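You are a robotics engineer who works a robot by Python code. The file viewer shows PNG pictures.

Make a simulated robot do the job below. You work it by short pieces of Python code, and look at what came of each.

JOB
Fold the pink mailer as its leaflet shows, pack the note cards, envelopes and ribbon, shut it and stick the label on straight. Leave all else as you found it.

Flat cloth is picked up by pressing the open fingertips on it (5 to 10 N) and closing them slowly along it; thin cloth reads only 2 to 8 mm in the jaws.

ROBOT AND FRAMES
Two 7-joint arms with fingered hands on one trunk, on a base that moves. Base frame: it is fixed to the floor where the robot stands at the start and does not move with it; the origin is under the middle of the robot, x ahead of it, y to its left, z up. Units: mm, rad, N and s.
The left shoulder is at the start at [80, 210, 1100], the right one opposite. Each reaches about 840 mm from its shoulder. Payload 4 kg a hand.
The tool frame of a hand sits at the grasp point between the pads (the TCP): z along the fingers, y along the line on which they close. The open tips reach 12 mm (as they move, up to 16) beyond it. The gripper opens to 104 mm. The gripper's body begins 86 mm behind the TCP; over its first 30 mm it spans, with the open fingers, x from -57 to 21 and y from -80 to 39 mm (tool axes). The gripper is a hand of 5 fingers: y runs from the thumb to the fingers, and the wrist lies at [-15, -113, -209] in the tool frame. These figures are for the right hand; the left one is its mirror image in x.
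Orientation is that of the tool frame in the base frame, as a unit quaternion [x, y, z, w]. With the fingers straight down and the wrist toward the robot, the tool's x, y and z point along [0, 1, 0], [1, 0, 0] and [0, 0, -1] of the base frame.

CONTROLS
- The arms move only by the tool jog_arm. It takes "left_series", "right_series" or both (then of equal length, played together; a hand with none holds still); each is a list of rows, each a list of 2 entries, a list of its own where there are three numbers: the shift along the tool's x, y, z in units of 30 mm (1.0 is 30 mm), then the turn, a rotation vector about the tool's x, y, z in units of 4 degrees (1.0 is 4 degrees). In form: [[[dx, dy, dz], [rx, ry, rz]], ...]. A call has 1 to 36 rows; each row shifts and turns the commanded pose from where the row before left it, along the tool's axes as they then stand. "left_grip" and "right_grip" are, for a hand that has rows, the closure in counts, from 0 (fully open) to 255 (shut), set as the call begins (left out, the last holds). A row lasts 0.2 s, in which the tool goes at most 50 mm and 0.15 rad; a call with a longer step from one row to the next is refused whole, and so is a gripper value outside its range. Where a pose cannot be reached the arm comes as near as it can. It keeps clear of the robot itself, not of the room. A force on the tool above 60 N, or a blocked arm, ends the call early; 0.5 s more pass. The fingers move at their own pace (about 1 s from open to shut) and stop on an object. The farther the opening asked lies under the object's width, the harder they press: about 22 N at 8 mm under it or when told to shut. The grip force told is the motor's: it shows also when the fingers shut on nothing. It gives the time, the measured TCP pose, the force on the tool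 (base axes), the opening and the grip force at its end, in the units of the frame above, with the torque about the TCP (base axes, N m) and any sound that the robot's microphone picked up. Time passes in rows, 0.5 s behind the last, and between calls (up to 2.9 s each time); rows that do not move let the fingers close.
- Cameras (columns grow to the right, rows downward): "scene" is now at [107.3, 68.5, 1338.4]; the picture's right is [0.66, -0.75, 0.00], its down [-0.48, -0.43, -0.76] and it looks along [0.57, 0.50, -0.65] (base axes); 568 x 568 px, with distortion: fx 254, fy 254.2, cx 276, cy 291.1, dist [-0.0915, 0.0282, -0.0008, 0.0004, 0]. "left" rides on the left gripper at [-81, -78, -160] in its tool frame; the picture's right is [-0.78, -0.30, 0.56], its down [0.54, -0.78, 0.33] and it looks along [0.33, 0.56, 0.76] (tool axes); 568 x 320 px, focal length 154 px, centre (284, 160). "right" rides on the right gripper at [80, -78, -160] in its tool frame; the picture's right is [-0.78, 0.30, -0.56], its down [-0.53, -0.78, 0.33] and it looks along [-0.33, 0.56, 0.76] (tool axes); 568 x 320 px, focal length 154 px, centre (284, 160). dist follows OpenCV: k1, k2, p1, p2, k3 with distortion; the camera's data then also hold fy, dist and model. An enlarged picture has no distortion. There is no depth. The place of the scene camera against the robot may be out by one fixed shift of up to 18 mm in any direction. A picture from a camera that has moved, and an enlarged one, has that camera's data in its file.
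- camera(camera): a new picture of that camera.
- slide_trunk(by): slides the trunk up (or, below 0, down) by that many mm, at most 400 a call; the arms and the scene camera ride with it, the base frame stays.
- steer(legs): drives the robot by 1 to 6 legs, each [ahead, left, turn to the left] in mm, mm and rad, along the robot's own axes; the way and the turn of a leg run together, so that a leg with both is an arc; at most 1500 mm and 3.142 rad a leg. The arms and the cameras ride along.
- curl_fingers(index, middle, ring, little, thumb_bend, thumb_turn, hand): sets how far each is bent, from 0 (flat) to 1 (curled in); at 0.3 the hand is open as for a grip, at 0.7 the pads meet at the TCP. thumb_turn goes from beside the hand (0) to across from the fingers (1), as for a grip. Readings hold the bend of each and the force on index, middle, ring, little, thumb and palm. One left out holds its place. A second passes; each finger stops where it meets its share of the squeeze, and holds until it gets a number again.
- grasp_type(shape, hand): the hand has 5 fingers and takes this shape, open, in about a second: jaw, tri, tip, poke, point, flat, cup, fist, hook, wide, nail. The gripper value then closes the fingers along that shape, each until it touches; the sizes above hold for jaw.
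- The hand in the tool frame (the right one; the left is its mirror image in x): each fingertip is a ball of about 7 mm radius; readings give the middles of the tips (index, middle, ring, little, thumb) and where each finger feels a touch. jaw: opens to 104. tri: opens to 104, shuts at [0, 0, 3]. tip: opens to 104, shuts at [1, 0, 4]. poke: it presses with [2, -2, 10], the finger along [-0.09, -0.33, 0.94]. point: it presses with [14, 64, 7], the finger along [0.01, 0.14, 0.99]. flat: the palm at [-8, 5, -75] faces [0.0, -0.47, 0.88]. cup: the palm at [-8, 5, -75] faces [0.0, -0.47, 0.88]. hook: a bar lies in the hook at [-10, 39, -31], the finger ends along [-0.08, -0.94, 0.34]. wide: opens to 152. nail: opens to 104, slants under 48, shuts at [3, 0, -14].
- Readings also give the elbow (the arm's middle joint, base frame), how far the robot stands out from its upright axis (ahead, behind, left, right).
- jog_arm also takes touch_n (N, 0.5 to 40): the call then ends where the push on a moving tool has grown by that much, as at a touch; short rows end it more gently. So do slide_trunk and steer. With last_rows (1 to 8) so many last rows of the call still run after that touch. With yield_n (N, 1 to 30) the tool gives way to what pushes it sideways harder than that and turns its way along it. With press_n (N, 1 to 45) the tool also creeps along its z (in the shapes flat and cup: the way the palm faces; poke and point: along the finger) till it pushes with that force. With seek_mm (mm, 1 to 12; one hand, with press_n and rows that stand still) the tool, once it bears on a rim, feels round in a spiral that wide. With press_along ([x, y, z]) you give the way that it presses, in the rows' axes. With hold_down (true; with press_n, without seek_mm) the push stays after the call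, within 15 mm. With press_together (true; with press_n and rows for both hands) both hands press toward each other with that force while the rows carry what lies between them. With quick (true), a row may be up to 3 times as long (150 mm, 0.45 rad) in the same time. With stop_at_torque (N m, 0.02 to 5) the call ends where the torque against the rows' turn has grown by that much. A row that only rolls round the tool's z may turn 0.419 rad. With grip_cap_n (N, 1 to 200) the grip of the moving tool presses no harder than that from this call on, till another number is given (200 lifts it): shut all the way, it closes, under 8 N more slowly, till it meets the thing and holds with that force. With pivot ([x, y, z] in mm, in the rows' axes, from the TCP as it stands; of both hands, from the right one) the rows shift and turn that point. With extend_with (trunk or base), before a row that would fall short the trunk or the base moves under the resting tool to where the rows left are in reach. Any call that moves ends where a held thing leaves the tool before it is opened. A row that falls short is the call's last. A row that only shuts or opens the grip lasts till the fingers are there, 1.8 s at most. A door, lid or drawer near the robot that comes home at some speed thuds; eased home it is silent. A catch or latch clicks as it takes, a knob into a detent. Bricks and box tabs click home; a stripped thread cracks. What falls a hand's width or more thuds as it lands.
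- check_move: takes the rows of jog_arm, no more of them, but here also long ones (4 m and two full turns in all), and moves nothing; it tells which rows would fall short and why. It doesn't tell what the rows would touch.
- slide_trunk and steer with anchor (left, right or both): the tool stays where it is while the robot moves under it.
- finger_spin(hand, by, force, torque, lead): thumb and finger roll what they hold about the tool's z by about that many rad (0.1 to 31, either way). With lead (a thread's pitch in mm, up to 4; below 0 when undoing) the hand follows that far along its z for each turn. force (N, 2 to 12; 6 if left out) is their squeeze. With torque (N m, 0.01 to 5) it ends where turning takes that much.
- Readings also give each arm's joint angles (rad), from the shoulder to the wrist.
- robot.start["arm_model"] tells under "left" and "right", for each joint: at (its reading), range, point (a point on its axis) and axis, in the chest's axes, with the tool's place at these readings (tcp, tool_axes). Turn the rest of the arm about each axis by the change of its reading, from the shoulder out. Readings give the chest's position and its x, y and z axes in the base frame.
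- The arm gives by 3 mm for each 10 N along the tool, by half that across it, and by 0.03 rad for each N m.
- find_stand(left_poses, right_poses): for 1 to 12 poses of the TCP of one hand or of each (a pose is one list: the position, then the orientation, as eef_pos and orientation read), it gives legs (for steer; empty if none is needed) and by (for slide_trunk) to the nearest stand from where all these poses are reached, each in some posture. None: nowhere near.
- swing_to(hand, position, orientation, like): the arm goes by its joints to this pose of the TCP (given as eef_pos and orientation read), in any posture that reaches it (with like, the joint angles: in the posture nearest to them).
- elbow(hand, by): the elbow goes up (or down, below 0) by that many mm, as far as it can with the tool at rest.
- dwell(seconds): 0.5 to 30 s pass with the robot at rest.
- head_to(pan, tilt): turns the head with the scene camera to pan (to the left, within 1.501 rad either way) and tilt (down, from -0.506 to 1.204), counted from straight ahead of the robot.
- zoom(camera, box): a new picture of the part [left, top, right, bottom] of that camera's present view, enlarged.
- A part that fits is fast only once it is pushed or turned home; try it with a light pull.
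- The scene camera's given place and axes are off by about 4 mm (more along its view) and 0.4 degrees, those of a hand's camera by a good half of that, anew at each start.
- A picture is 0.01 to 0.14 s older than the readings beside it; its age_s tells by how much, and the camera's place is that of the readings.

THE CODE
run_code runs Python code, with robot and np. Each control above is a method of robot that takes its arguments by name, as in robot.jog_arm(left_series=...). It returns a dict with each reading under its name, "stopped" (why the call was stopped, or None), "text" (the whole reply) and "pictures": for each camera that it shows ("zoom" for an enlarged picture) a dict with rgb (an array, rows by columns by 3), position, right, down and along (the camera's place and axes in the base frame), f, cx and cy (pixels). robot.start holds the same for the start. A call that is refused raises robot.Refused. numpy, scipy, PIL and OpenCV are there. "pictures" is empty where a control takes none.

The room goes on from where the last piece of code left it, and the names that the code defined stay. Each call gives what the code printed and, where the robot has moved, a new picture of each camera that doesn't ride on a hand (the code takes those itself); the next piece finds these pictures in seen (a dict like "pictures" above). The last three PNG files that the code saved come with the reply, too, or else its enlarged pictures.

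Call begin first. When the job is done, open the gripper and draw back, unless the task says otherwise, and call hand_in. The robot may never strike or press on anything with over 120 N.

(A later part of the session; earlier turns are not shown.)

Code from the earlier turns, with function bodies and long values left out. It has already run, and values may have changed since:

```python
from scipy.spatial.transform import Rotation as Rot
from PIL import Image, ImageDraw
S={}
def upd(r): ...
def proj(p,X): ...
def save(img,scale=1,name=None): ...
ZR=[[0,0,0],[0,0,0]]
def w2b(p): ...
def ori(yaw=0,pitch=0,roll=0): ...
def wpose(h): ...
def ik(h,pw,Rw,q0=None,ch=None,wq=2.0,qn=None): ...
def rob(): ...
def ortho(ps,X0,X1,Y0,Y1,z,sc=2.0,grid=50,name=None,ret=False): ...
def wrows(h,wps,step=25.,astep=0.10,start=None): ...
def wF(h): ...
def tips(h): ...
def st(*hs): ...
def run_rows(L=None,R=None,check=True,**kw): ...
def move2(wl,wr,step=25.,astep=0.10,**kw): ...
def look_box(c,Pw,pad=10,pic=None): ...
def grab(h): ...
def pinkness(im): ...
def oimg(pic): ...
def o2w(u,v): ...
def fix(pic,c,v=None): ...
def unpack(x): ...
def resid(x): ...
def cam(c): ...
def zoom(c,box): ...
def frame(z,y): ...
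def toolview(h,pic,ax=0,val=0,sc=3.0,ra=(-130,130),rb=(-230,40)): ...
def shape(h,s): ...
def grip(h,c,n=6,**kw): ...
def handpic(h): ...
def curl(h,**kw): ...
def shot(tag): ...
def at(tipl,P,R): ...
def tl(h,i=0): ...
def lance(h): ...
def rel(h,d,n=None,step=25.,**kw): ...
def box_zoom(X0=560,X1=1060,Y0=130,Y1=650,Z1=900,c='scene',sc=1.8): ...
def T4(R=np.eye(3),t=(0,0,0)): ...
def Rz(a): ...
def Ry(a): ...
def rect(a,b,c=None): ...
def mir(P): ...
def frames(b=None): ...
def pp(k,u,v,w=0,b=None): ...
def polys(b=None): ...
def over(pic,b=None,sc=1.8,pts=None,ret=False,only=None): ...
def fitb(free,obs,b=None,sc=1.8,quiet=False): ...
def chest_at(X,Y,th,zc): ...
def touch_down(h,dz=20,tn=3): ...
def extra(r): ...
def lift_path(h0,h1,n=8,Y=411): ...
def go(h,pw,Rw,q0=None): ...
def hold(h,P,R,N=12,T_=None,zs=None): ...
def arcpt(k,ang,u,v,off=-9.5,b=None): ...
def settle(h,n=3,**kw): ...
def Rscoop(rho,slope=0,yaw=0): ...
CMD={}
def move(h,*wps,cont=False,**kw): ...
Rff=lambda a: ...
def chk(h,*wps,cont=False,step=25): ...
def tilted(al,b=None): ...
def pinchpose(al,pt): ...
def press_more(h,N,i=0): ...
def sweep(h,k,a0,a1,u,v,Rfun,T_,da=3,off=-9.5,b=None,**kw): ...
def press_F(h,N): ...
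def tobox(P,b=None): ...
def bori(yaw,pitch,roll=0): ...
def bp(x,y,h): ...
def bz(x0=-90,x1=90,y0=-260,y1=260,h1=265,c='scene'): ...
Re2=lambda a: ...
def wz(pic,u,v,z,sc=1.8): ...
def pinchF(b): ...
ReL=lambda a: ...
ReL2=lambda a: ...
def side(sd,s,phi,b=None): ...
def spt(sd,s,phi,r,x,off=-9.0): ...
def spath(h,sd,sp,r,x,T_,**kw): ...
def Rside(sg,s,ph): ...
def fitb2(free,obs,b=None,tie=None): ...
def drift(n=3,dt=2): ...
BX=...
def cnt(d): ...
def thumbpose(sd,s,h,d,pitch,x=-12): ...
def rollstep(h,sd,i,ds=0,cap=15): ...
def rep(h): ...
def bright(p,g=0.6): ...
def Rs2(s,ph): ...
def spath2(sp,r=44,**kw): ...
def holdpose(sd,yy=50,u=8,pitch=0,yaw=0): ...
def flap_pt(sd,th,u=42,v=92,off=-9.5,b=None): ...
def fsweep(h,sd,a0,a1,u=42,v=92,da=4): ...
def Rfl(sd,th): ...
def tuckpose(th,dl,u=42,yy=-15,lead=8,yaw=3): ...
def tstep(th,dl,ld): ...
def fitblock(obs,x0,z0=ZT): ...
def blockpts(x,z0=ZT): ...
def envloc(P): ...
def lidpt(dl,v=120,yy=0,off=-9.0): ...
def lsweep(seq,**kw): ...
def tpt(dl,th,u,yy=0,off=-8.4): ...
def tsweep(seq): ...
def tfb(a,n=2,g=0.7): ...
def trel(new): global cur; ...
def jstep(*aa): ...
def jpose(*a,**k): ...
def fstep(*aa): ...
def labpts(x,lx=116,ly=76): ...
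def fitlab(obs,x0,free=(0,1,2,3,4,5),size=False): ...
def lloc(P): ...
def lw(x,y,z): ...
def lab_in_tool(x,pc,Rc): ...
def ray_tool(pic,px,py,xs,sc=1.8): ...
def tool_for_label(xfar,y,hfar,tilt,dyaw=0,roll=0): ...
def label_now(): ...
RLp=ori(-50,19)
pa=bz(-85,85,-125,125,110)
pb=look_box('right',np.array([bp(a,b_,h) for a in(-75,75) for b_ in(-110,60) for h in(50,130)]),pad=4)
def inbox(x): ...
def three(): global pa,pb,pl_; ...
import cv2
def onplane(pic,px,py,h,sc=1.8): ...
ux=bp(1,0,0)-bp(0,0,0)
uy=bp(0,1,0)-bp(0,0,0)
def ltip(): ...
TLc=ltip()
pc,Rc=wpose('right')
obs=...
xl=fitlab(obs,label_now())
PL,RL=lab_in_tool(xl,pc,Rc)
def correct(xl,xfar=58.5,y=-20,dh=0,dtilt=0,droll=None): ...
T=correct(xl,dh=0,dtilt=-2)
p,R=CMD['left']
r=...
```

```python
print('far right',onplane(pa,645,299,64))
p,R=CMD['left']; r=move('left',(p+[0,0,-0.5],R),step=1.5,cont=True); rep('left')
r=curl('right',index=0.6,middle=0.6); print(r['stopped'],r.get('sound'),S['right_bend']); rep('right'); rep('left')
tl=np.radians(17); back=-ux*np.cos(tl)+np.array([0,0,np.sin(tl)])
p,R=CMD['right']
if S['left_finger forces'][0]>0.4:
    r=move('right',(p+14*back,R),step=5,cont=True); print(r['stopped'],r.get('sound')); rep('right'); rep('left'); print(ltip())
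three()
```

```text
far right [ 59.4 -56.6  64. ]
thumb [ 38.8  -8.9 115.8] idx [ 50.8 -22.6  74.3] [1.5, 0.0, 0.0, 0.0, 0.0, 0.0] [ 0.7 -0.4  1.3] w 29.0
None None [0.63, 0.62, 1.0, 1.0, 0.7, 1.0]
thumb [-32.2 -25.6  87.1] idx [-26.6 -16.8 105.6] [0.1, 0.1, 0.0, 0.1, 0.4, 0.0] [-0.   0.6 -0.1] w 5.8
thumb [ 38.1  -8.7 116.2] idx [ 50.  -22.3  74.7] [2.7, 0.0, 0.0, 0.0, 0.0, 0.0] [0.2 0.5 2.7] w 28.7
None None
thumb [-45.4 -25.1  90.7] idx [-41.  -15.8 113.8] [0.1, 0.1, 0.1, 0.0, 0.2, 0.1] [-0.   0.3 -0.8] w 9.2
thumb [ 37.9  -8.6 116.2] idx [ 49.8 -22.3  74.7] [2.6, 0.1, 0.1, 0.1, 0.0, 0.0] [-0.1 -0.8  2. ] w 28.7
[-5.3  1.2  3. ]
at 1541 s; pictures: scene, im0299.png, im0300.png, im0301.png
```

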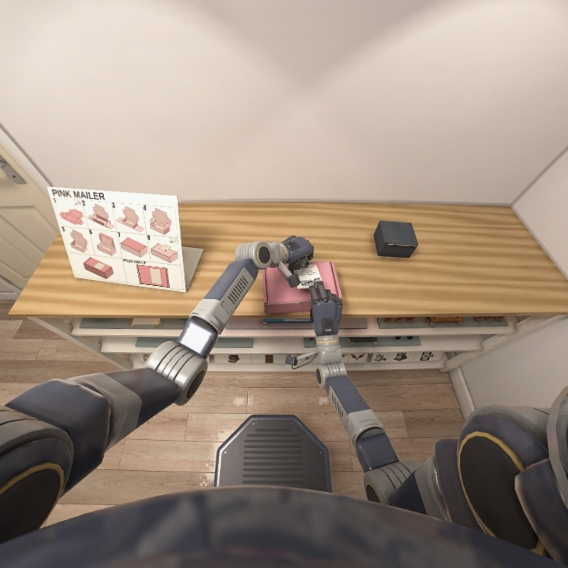

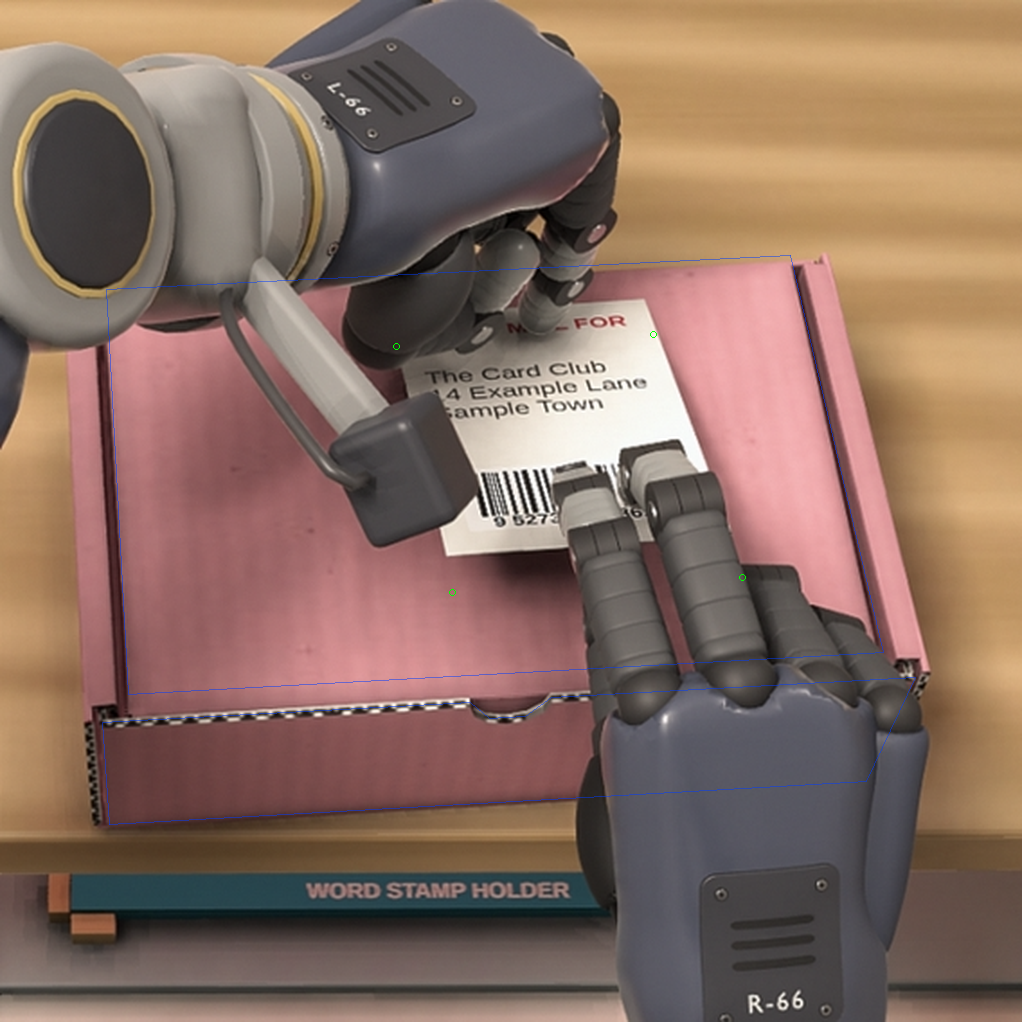

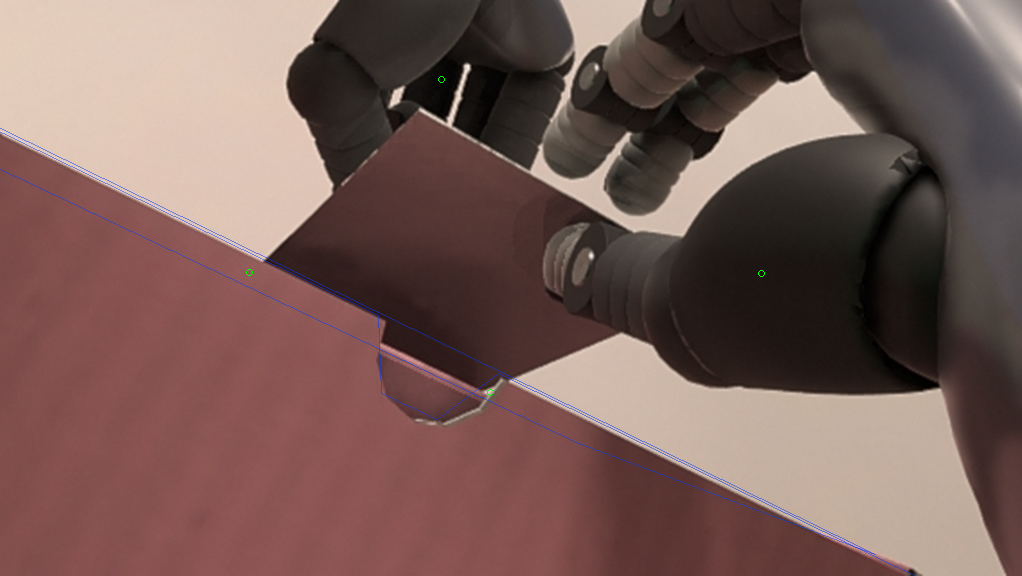

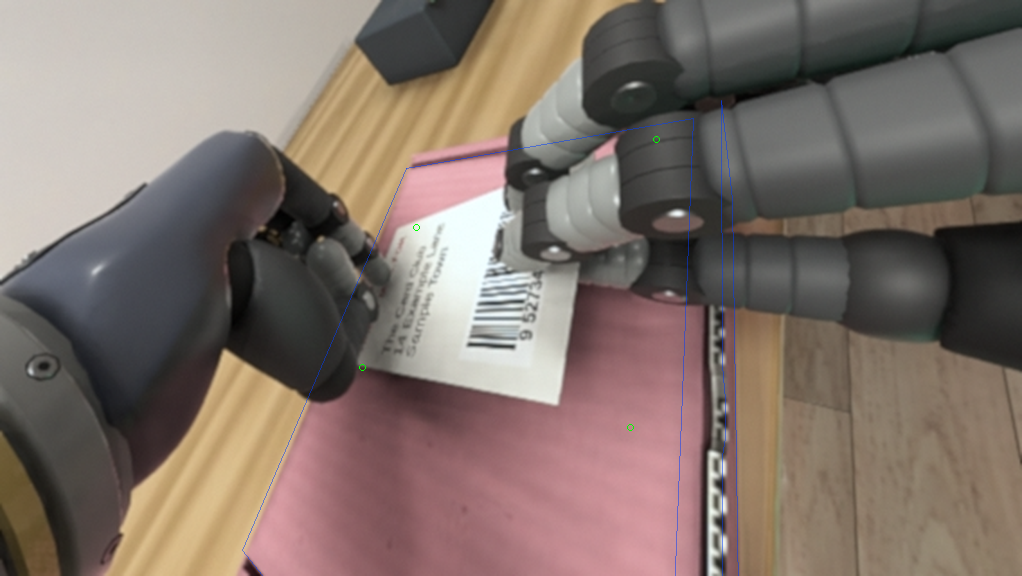

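```python
obs=[(pa,1.8,1,645,299),(pa,1.8,3,446,556),(pb,1.8,3,417,107),(pl_,1.8,1,397,227),(pl_,1.8,3,559,405)]
xl=fitlab(obs,xl); inbox(xl)
pz=look_box('scene',labpts(xl),pad=3); over(pz,only=[''],pts=labpts(xl))
```

```text
[683.69 341.24 904.71   4.03  19.4   -0.75] [] res 2.5
corners [[58.7, 19.0, 62.5], [60.1, -57.0, 63.4], [-49.3, -58.6, 101.9], [-50.8, 17.4, 101.0]] dyaw 0.83 tilt 19.4 roll -0.7
at 1541 s; pictures: im0302.png
```

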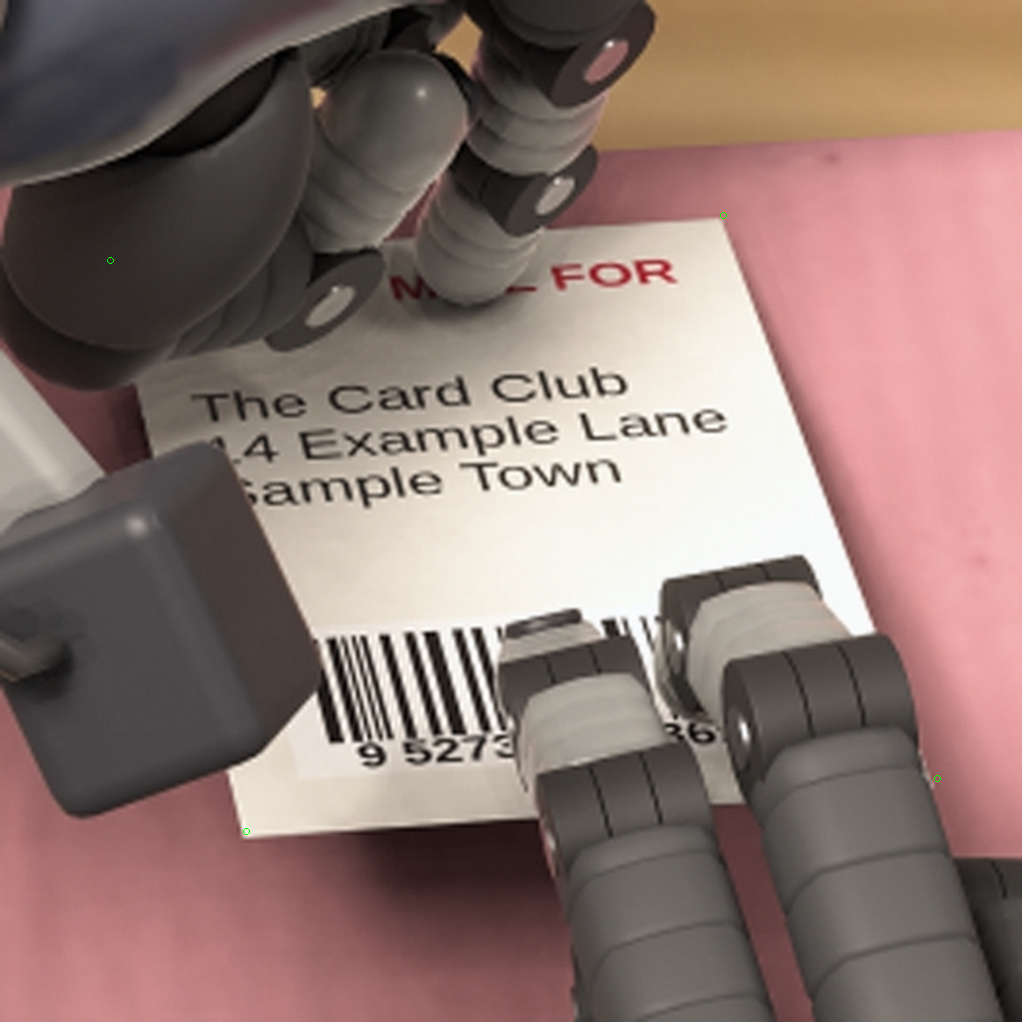

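```python
p,R=CMD['right']; pl0,Rl0=CMD['left']
for dx,dz,dl in[(-1,-3,-0.0),(-3,-6,-0.3),(-8,-8,-0.6),(-14,-11,-1.0),(-22,-11,-1.5)]:
    r=move('right',(p+dx*ux+[0,0,dz],R),step=2,cont=True); s1=r['stopped'],r.get('sound')
    f1=S['left_finger forces'][0]
    if dl and f1<1.8: r=move('left',(pl0+[0,0,dl],Rl0),step=1.5,cont=True)
    print(s1,'thumb',tobox(tips('right')[4]).round(1),S['right_finger forces'][4],'pin',f1,S['left_finger forces'][0],tobox(tips('left')[0]).round(1),ltip(),r.get('sound'))
r=move('right',(p-60*ux+[0,0,0],R),step=5,cont=True); print(r['stopped'],r.get('sound')); rep('left')
three()
```

```text
(None, None) thumb [-48.1 -24.9  87.9] 0.2 pin 2.2 2.2 [ 49.8 -22.4  74.4] [-5.3  1.2  3. ] None
(None, None) thumb [-49.2 -25.7  83.5] 0.2 pin 1.7 1.4 [ 49.8 -22.4  74.4] [-5.3  1.2  3. ] None
(None, None) thumb [-53.  -24.2  83.4] 0.2 pin 0.8 1.6 [ 50.1 -21.6  73.1] [-5.3  1.2  3. ] None
(None, None) thumb [-59.2 -24.   80.8] 0.0 pin 0.4 0.0 [ 49.4 -22.6  72.1] [-5.3  1.2  3. ] None
(None, None) thumb [-66.4 -24.3  80. ] 0.0 pin 0.0 0.0 [ 49.4 -22.   71.8] [-5.3  1.2  3. ] None
None None
thumb [ 37.4  -8.5 113.4] idx [ 49.3 -22.   71.9] [0.0, 0.0, 0.0, 0.0, 0.1, 0.1] [ 0.2 -0.6  0.2] w 28.9
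at 1550 s; pictures: scene, im0303.png, im0304.png, im0305.png
```

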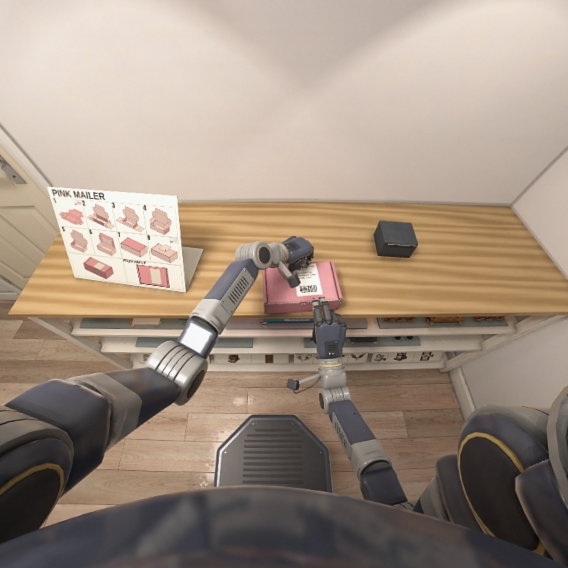

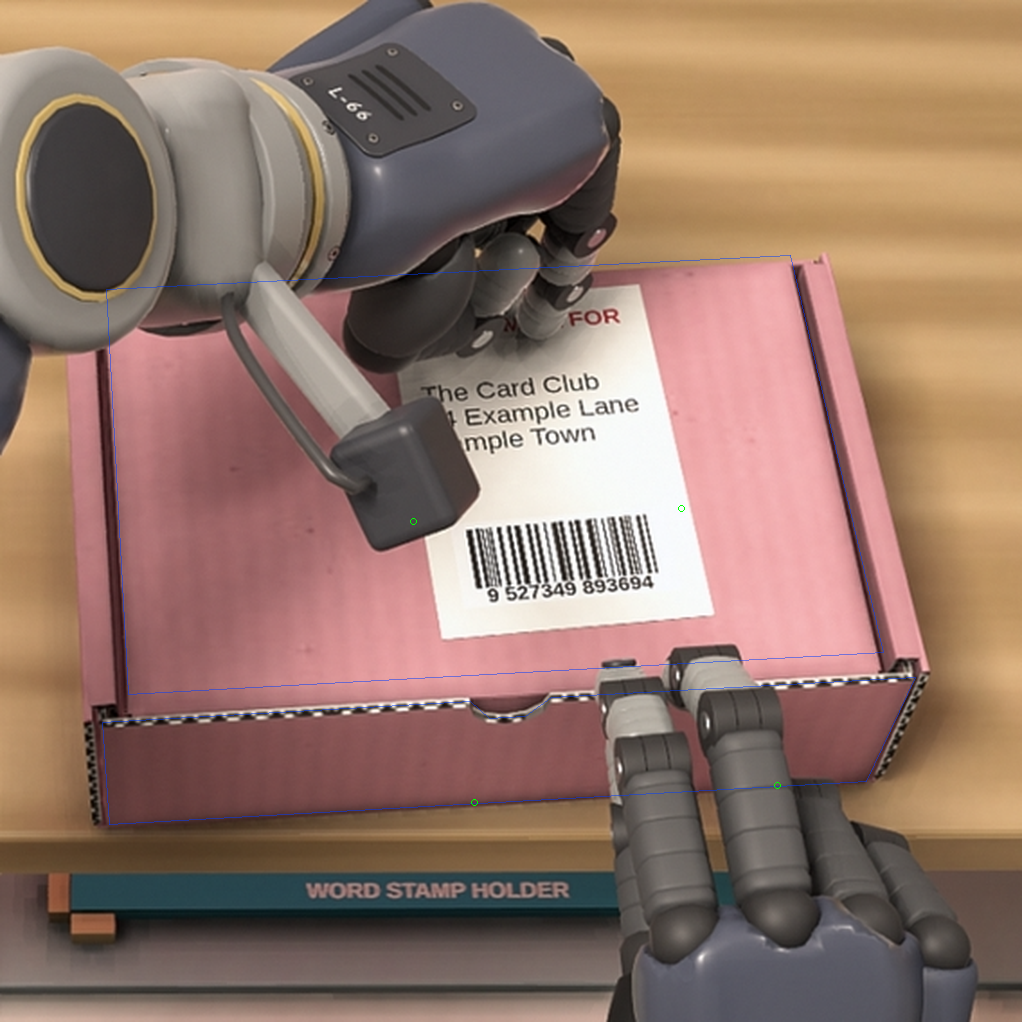

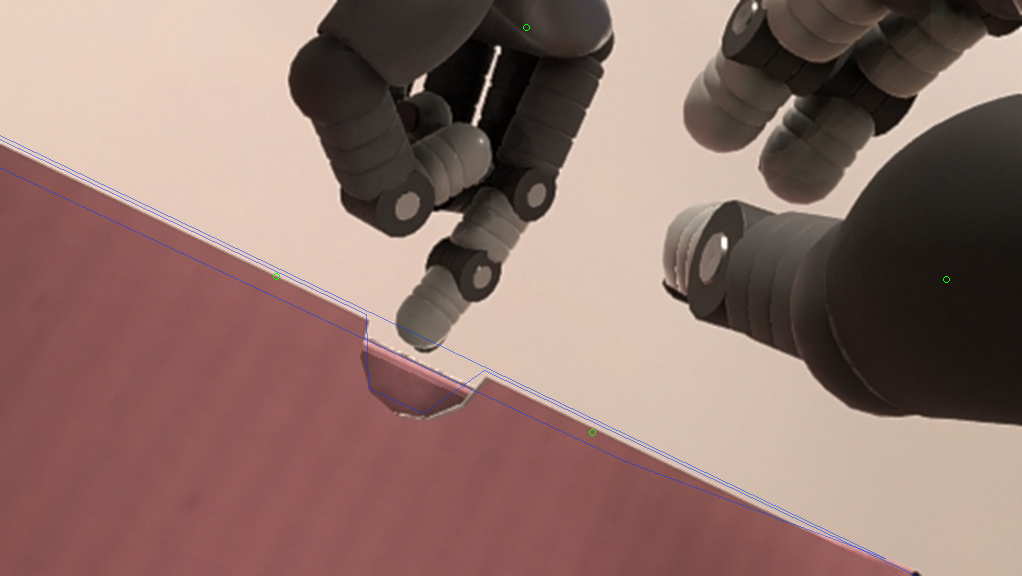

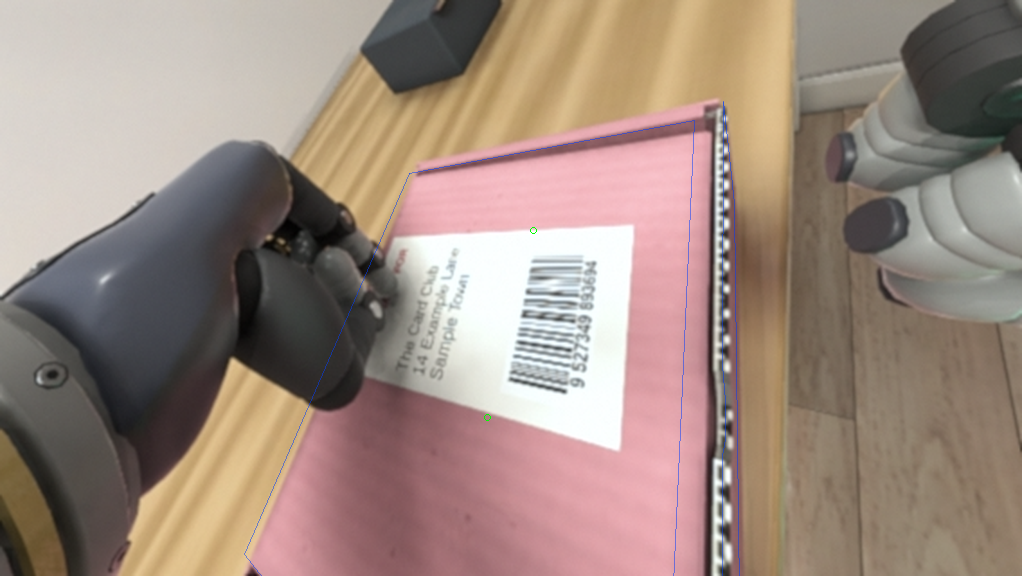

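```python
r=move('left',at(TLc,bp(50,-20,100),RLp),at(TLc,bp(48,70,120),RLp),step=10,cont=True)
def up18(p): return np.array(Image.fromarray(p['rgb']).resize((int(p['rgb'].shape[1]*1.8),int(p['rgb'].shape[0]*1.8)),Image.LANCZOS))
pa=bz(-85,85,-125,125,70); save(up18(pa))
pl_=look_box('left',np.array([bp(a,b_,h) for a in(-80,80) for b_ in(-115,60) for h in(55,70)]),pad=4); save(up18(pl_))
import scipy.ndimage as ndi
def label_quad(pic,h=lambda x:63):
    a=pic['rgb'].astype(float); g=a[...,1]/np.maximum(a[...,0],1)
    c=proj(pic,w2b(bp(0,-20,63)))[0]
    m=(g>0.88)&(a[...,2]/np.maximum(a[...,0],1)>0.78)&(a[...,0]>110)
    m=ndi.binary_opening(m,iterations=1); lab,n=ndi.label(m)
    ids=lab[int(c[1])-12:int(c[1])+12,int(c[0])-12:int(c[0])+12].ravel(); ids=ids[ids>0]
    mm=ndi.binary_fill_holes(lab==np.bincount(ids).argmax())
    cs=max(cv2.findContours(mm.astype(np.uint8),cv2.RETR_EXTERNAL,cv2.CHAIN_APPROX_NONE)[0],key=len)[:,0].astype(float)
    q=cv2.approxPolyDP(cs.astype(np.float32)[:,None],6,True)[:,0]
    return q,cs
q,cs=label_quad(pa); print((q+.5)*1.8)
print([onplane(pa,*(c+.5)*1.8,63) for c in q])
```

```text
[[650.7 258.3]
 [396.9 281.7]
 [454.5 618.3]
 [728.1 591.3]]
[array([ 65.3, -54.9,  63. ]), array([61.4, 20. , 63. ]), array([-53.7,  16. ,  63. ]), array([-49.9, -58.7,  63. ])]
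at 1553 s; pictures: scene, im0306.png, im0307.png
```

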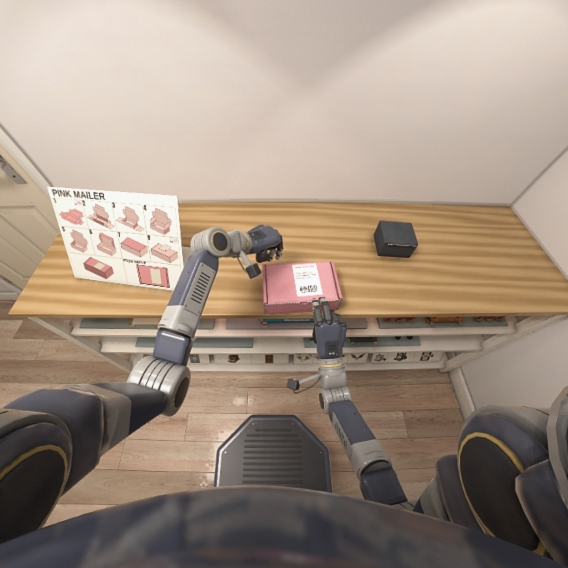

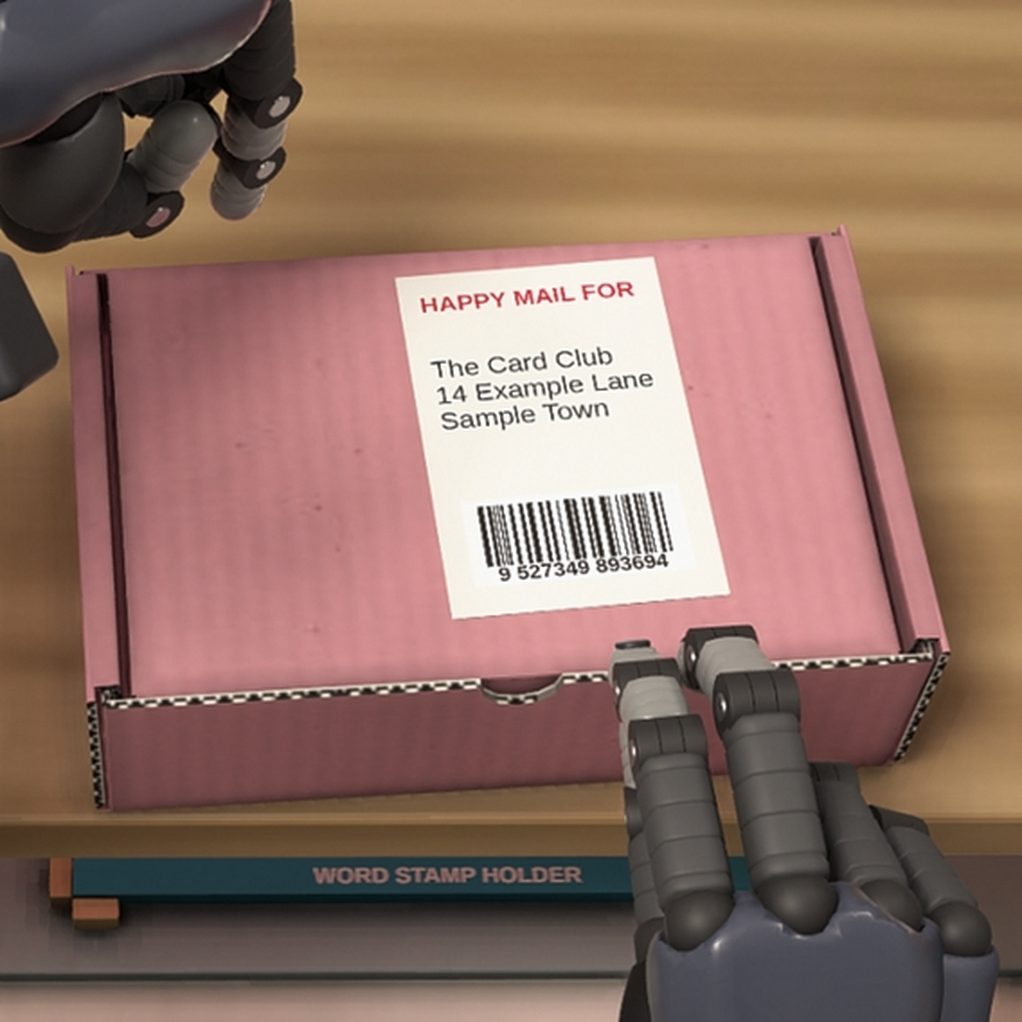

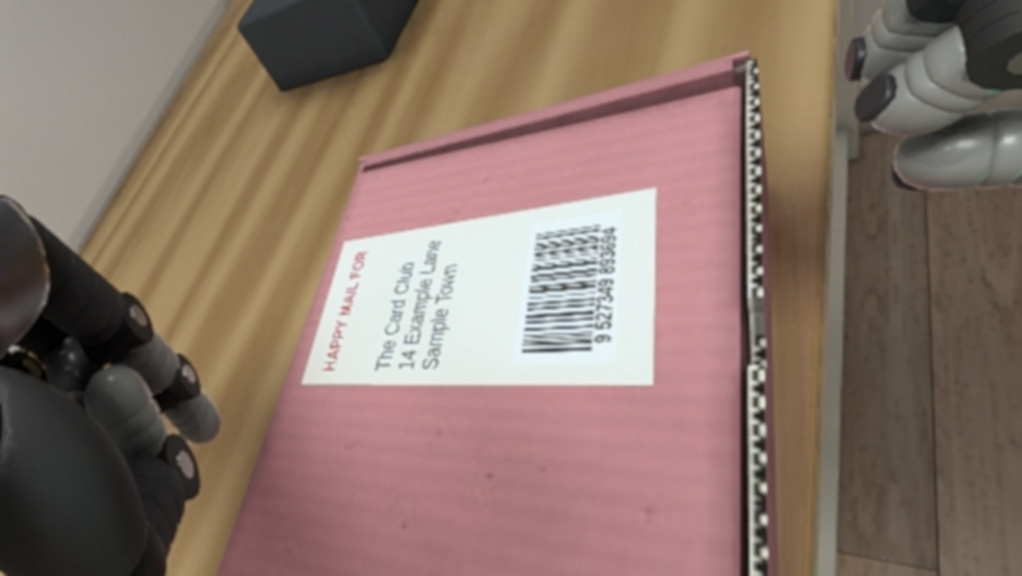

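```python
def ltouch(P,h0=74,fmin=0.5,st_=0.6,Rr=None):
    Rr=Rr or RLp
    move('left',at(TLc,bp(*P,92),Rr),at(TLc,bp(*P,h0),Rr),step=8,cont=True)
    p,R=CMD['left']
    for k in range(1,30):
        r=move('left',(p+[0,0,-st_*k],R),step=1.5,cont=True)
        f=S['left_finger forces'][0]
        if f>fmin or r['stopped']: break
    print('touch',k,tobox(tips('left')[0]).round(1),f,ltip(),r['stopped'],r.get('sound'))
ltouch((42,-42),72.5,0.35,0.5)
pa0=bz(-85,85,-125,125,70)
p,R=CMD['left']
for k in(1,2):
    r=move('left',(p-2*k*ux,R),step=0.7,cont=True); print(tobox(tips('left')[0]).round(1),S['left_finger forces'][0],ltip(),r.get('sound'))
pa=bz(-85,85,-125,125,70); save(up18(pa0)); save(up18(pa))
```

```text
touch 9 [ 41.6 -43.4  69. ] 0.6 [-5.3  1.2  3. ] None None
[ 39.7 -42.5  70.2] 0.0 [-5.3  1.2  3. ] None
[ 37.7 -41.1  70.2] 0.1 [-5.3  1.2  3. ] None
at 1564 s; pictures: scene, im0308.png, im0309.png
```

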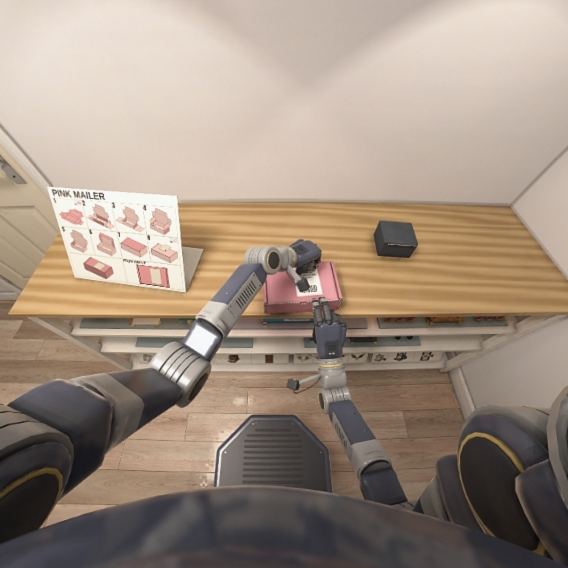

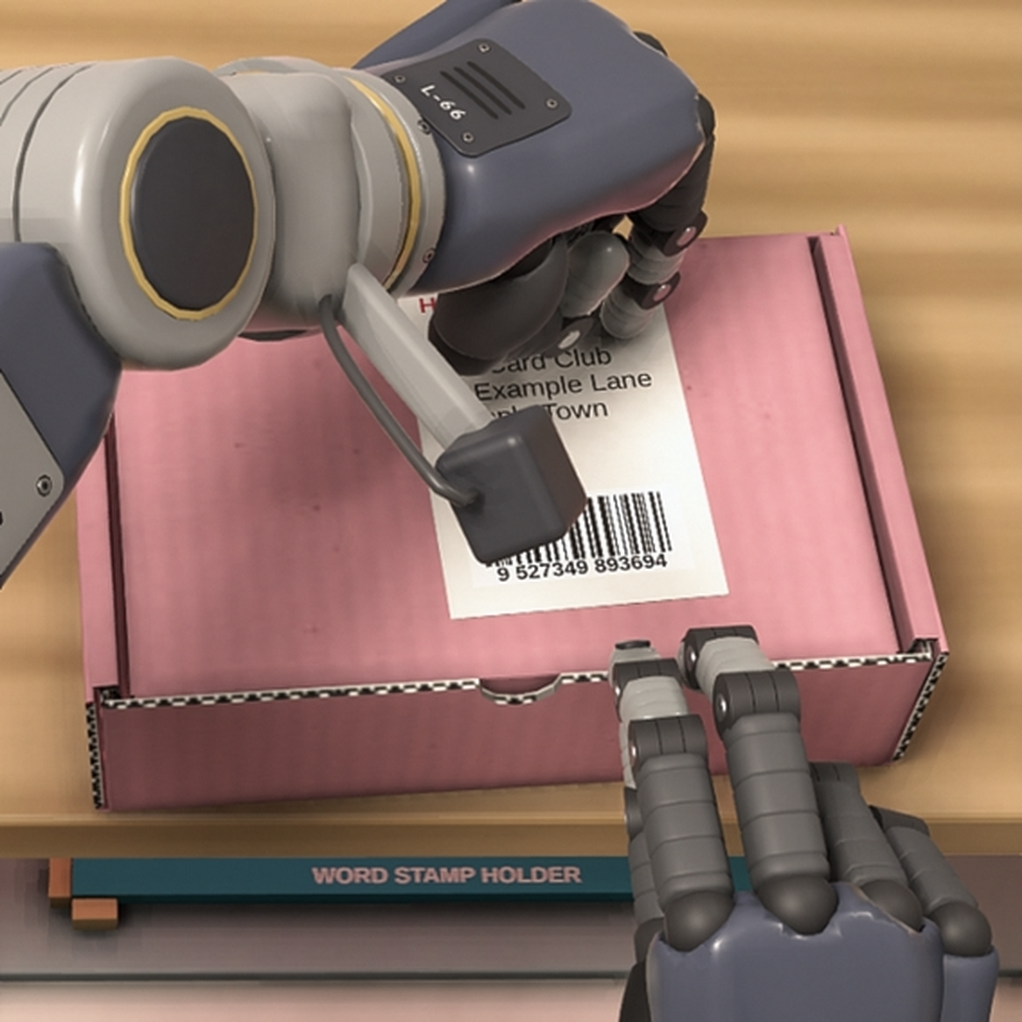

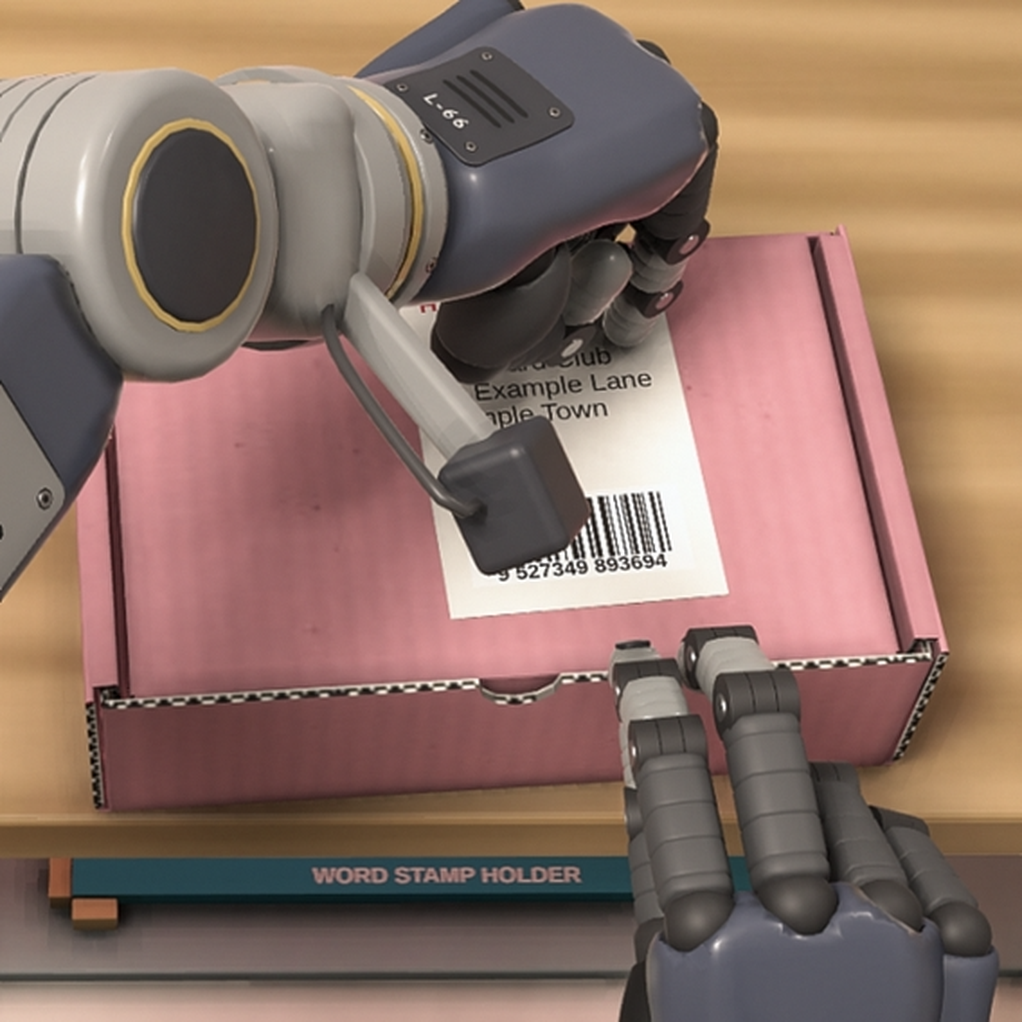

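```python
p,R=CMD['left']; p=p.copy(); n=0
for k in range(20):
    f=S['left_finger forces'][0]
    if f<0.5: p=p+[0,0,-0.5]
    elif f>1.4: p=p+[0,0,0.3]
    else: p=p-1.0*ux+[0,0,-0.15]; n+=1
    r=move('left',(p,R),step=1.5,cont=True); print(n,tobox(tips('left')[0]).round(1),S['left_finger forces'][0],ltip(),r.get('sound'))
    if n>=4: break
pa=bz(-85,85,-125,125,70); save(up18(pa))
```

```text
0 [ 37.8 -40.9  70.1] 0.0 [-5.3  1.2  3. ] None
0 [ 37.8 -40.7  70.3] 0.9 [-5.1  0.9  2.4] None
1 [ 38. -42.  69.] 1.1 [-5.5  1.2  3. ] None
2 [ 35.3 -41.7  70.2] 1.7 [-5.5  1.2  3. ] None
2 [ 35.1 -41.8  70.2] 2.0 [-5.5  1.2  3. ] None
2 [ 35.2 -41.7  70.2] 2.1 [-5.5  1.2  3. ] None
2 [ 34.3 -42.1  69.2] 1.0 [-5.5  1.2  3. ] None
3 [ 33.9 -41.7  69.2] 0.3 [-5.5  1.2  3. ] None
3 [ 34.1 -41.8  69.1] 1.2 [-5.5  1.2  3. ] None
4 [ 33.7 -42.5  69.9] 1.7 [-5.5  1.2  3. ] None
at 1567 s; pictures: scene, im0310.png
```

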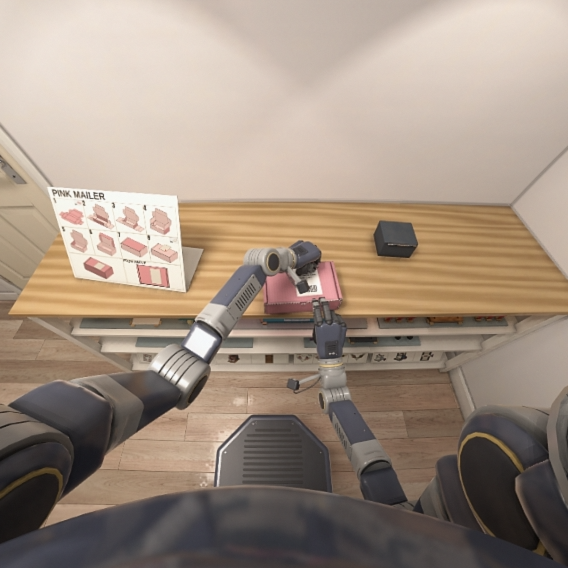

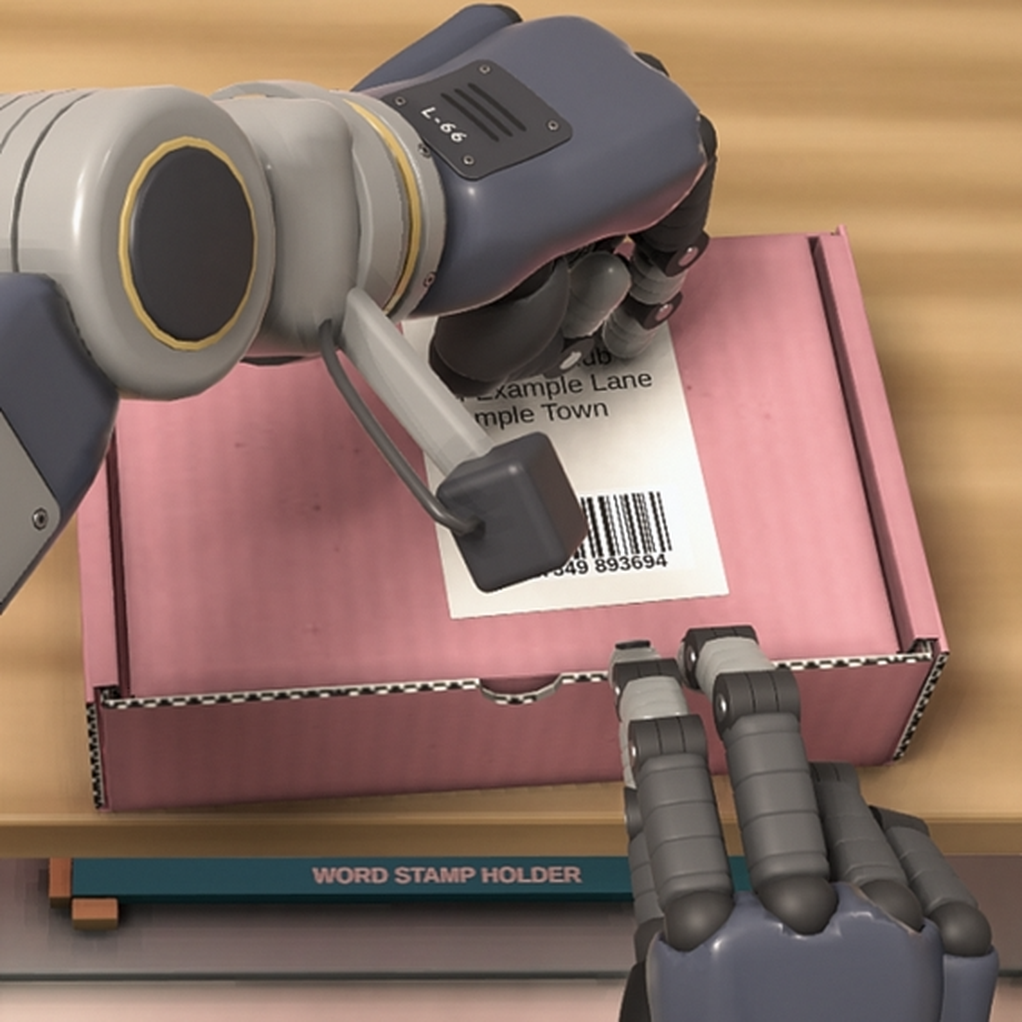

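```python
print(S['left_touch'])
p,R=CMD['left']; move('left',(p+[0,0,20],R),step=5,cont=True)
RLq=ori(-35,38)
P,Rr=at(TLc,bp(42,-42,92),RLq); q,e,er=ik('left',P,Rr,np.array(S['left_joint angles'])); print(np.round(q,2),e)
print('cam',P+Rr.apply([-81,-78,-160]),'wrist',P+Rr.apply([15,-113,-209]),'right tcp',wpose('right')[0])
p,R=CMD['right']; move('right',(p+[-30,-60,0],R),step=10,cont=True)
move('left',(P,Rr),step=5,astep=3,cont=True); rep('left')
pb=look_box('right',np.array([bp(a,b_,h) for a in(-75,75) for b_ in(-70,50) for h in(55,135)]),pad=4); save(up18(pb))
pa=bz(-85,85,-125,125,70); save(up18(pa))
```

```text
[[-9.4, 2.2, 11.5], None, None, None, None]
[-0.47  0.39 -0.06  1.06  0.51 -0.16 -0.5 ] 0.014731933073570902
cam [545.46 352.54 994.19] wrist [ 553.22  464.3  1011.25] right tcp [571.56 329.78 917.5 ]
Traceback (most recent call last):
  File "code240", line 7, in <module>
    move('left',(P,Rr),step=5,astep=3,cont=True); rep('left')
    ~~~~^^^^^^^^^^^^^^^^^^^^^^^^^^^^^^^^^^^^^^^^
  File "code48", line 5, in move
    r=_move(h,*wps,start=(CMD[h] if cont else None),**kw)
  File "code17", line 32, in move
    return run_rows(**{('L' if h=='left' else 'R'):rows},**kw)
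  File "code17", line 27, in run_rows
    r=upd(robot.jog_arm(**a,**kw)); extra(r)
          ~~~~~~~~~~~~~^^^^^^^^^^
Refused: row 1 steps farther than a row can; nothing moved
at 1570 s; pictures: scene
```

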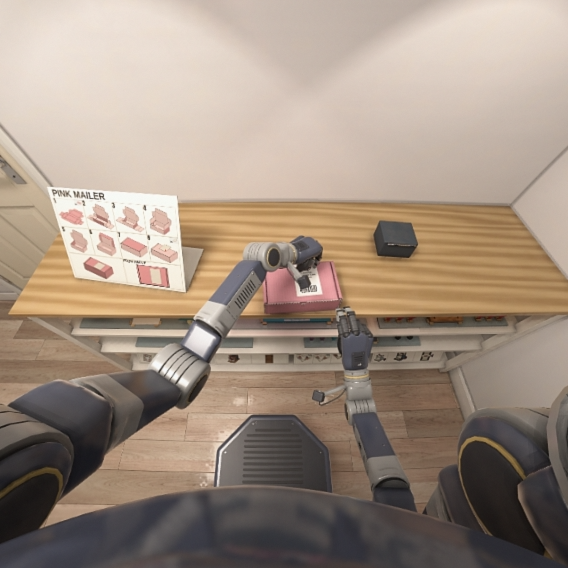

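```python
move('left',(P,Rr),step=5,astep=0.05,cont=True); rep('left')
pb=look_box('right',np.array([bp(a,b_,h) for a in(-75,75) for b_ in(-70,50) for h in(55,135)]),pad=4); save(up18(pb))
pa=bz(-85,85,-125,125,70); save(up18(pa))
```

```text
thumb [ 15.3 -24.2 126.3] idx [ 39.9 -42.3  93. ] [0.0, 0.0, 0.0, 0.0, 0.0, 0.0] [0.4 0.4 0.2] w 29.0
at 1572 s; pictures: scene, im0311.png, im0312.png
```

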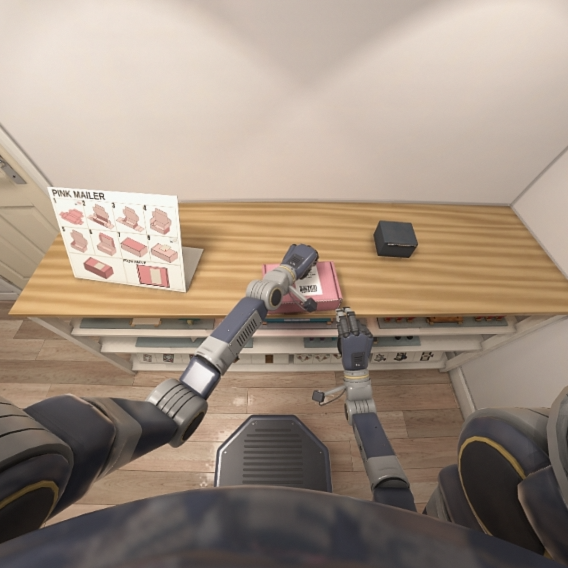

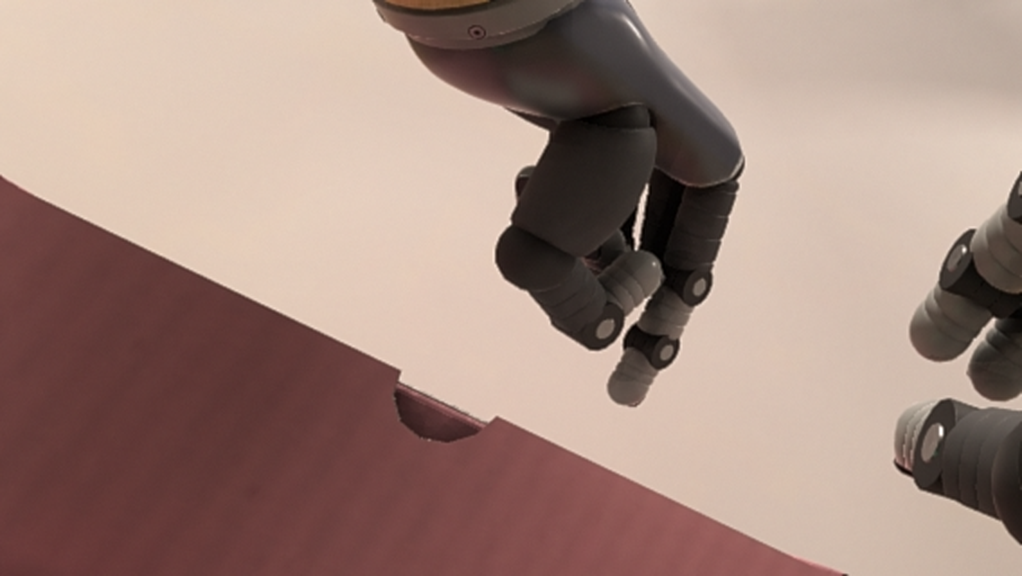

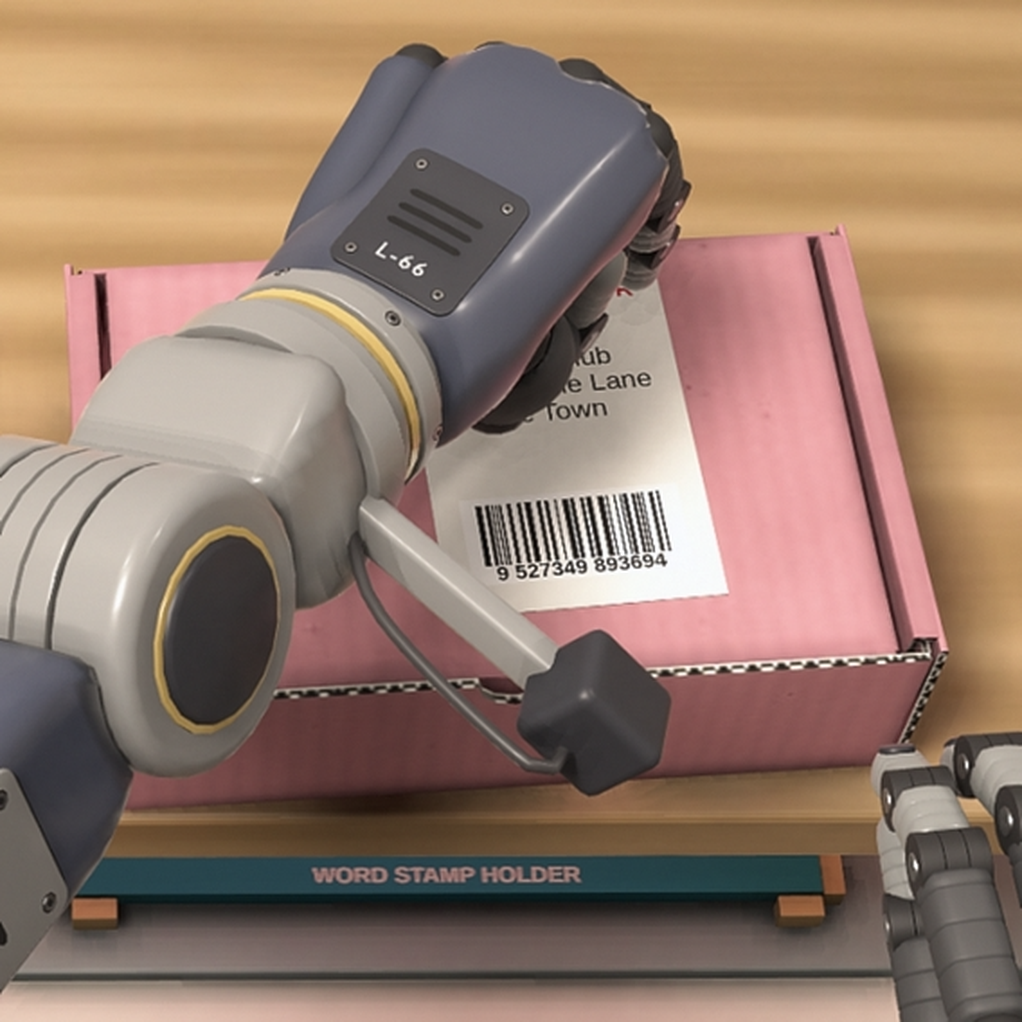

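```python
ltouch((43,-42),72.5,0.5,0.5,RLq); print(S['left_touch'],S['left_finger forces'])
p,R=CMD['left']; p=p.copy(); n=0
for k in range(20):
    f=S['left_finger forces'][0]
    if f<0.5: p=p+[0,0,-0.5]
    elif f>1.8: p=p+[0,0,0.3]
    else: p=p-1.0*ux+[0,0,-0.1]; n+=1
    r=move('left',(p,R),step=1.5,cont=True); print(n,tobox(tips('left')[0]).round(1),S['left_finger forces'][0],ltip(),S['left_touch'][0],wF('left').round(1),r.get('sound'))
    if n>=4: break
r=hold('left') if False else run_rows(L=[ZR]*5,check=False); print(S['left_mean force'],S['left_finger forces'][0])
pa=bz(-85,85,-125,125,70); save(up18(pa))
```

```text
touch 13 [ 41.1 -43.6  69.8] 0.7 [-5.5  1.2  3. ] None None
[[-5.7, -3.7, 7.5], None, None, None, None] [0.7, 0.0, 0.0, 0.0, 0.0, 0.0]
1 [ 41.9 -42.7  68.1] 0.9 [-5.   2.1  3.7] [-5.2, -2.9, 8.1] [-0.1  0.3  1.2] None
2 [ 40.7 -42.5  69.2] 1.4 [-5.7  2.4  3.1] [-5.4, -0.5, 7.8] [1.5 0.  2. ] None
3 [ 39.3 -43.   69.5] 1.8 [-5.7  2.4  3.1] [-6.5, -0.1, 8.5] [1.  0.5 2. ] None
4 [ 38.8 -42.4  69.1] 1.0 [-5.7  2.4  3.1] [-5.1, -1.3, 8.1] [0.5 0.2 1.2] None
[0.4, -0.2, 1.07] 1.8
at 1582 s; pictures: scene, im0313.png
```

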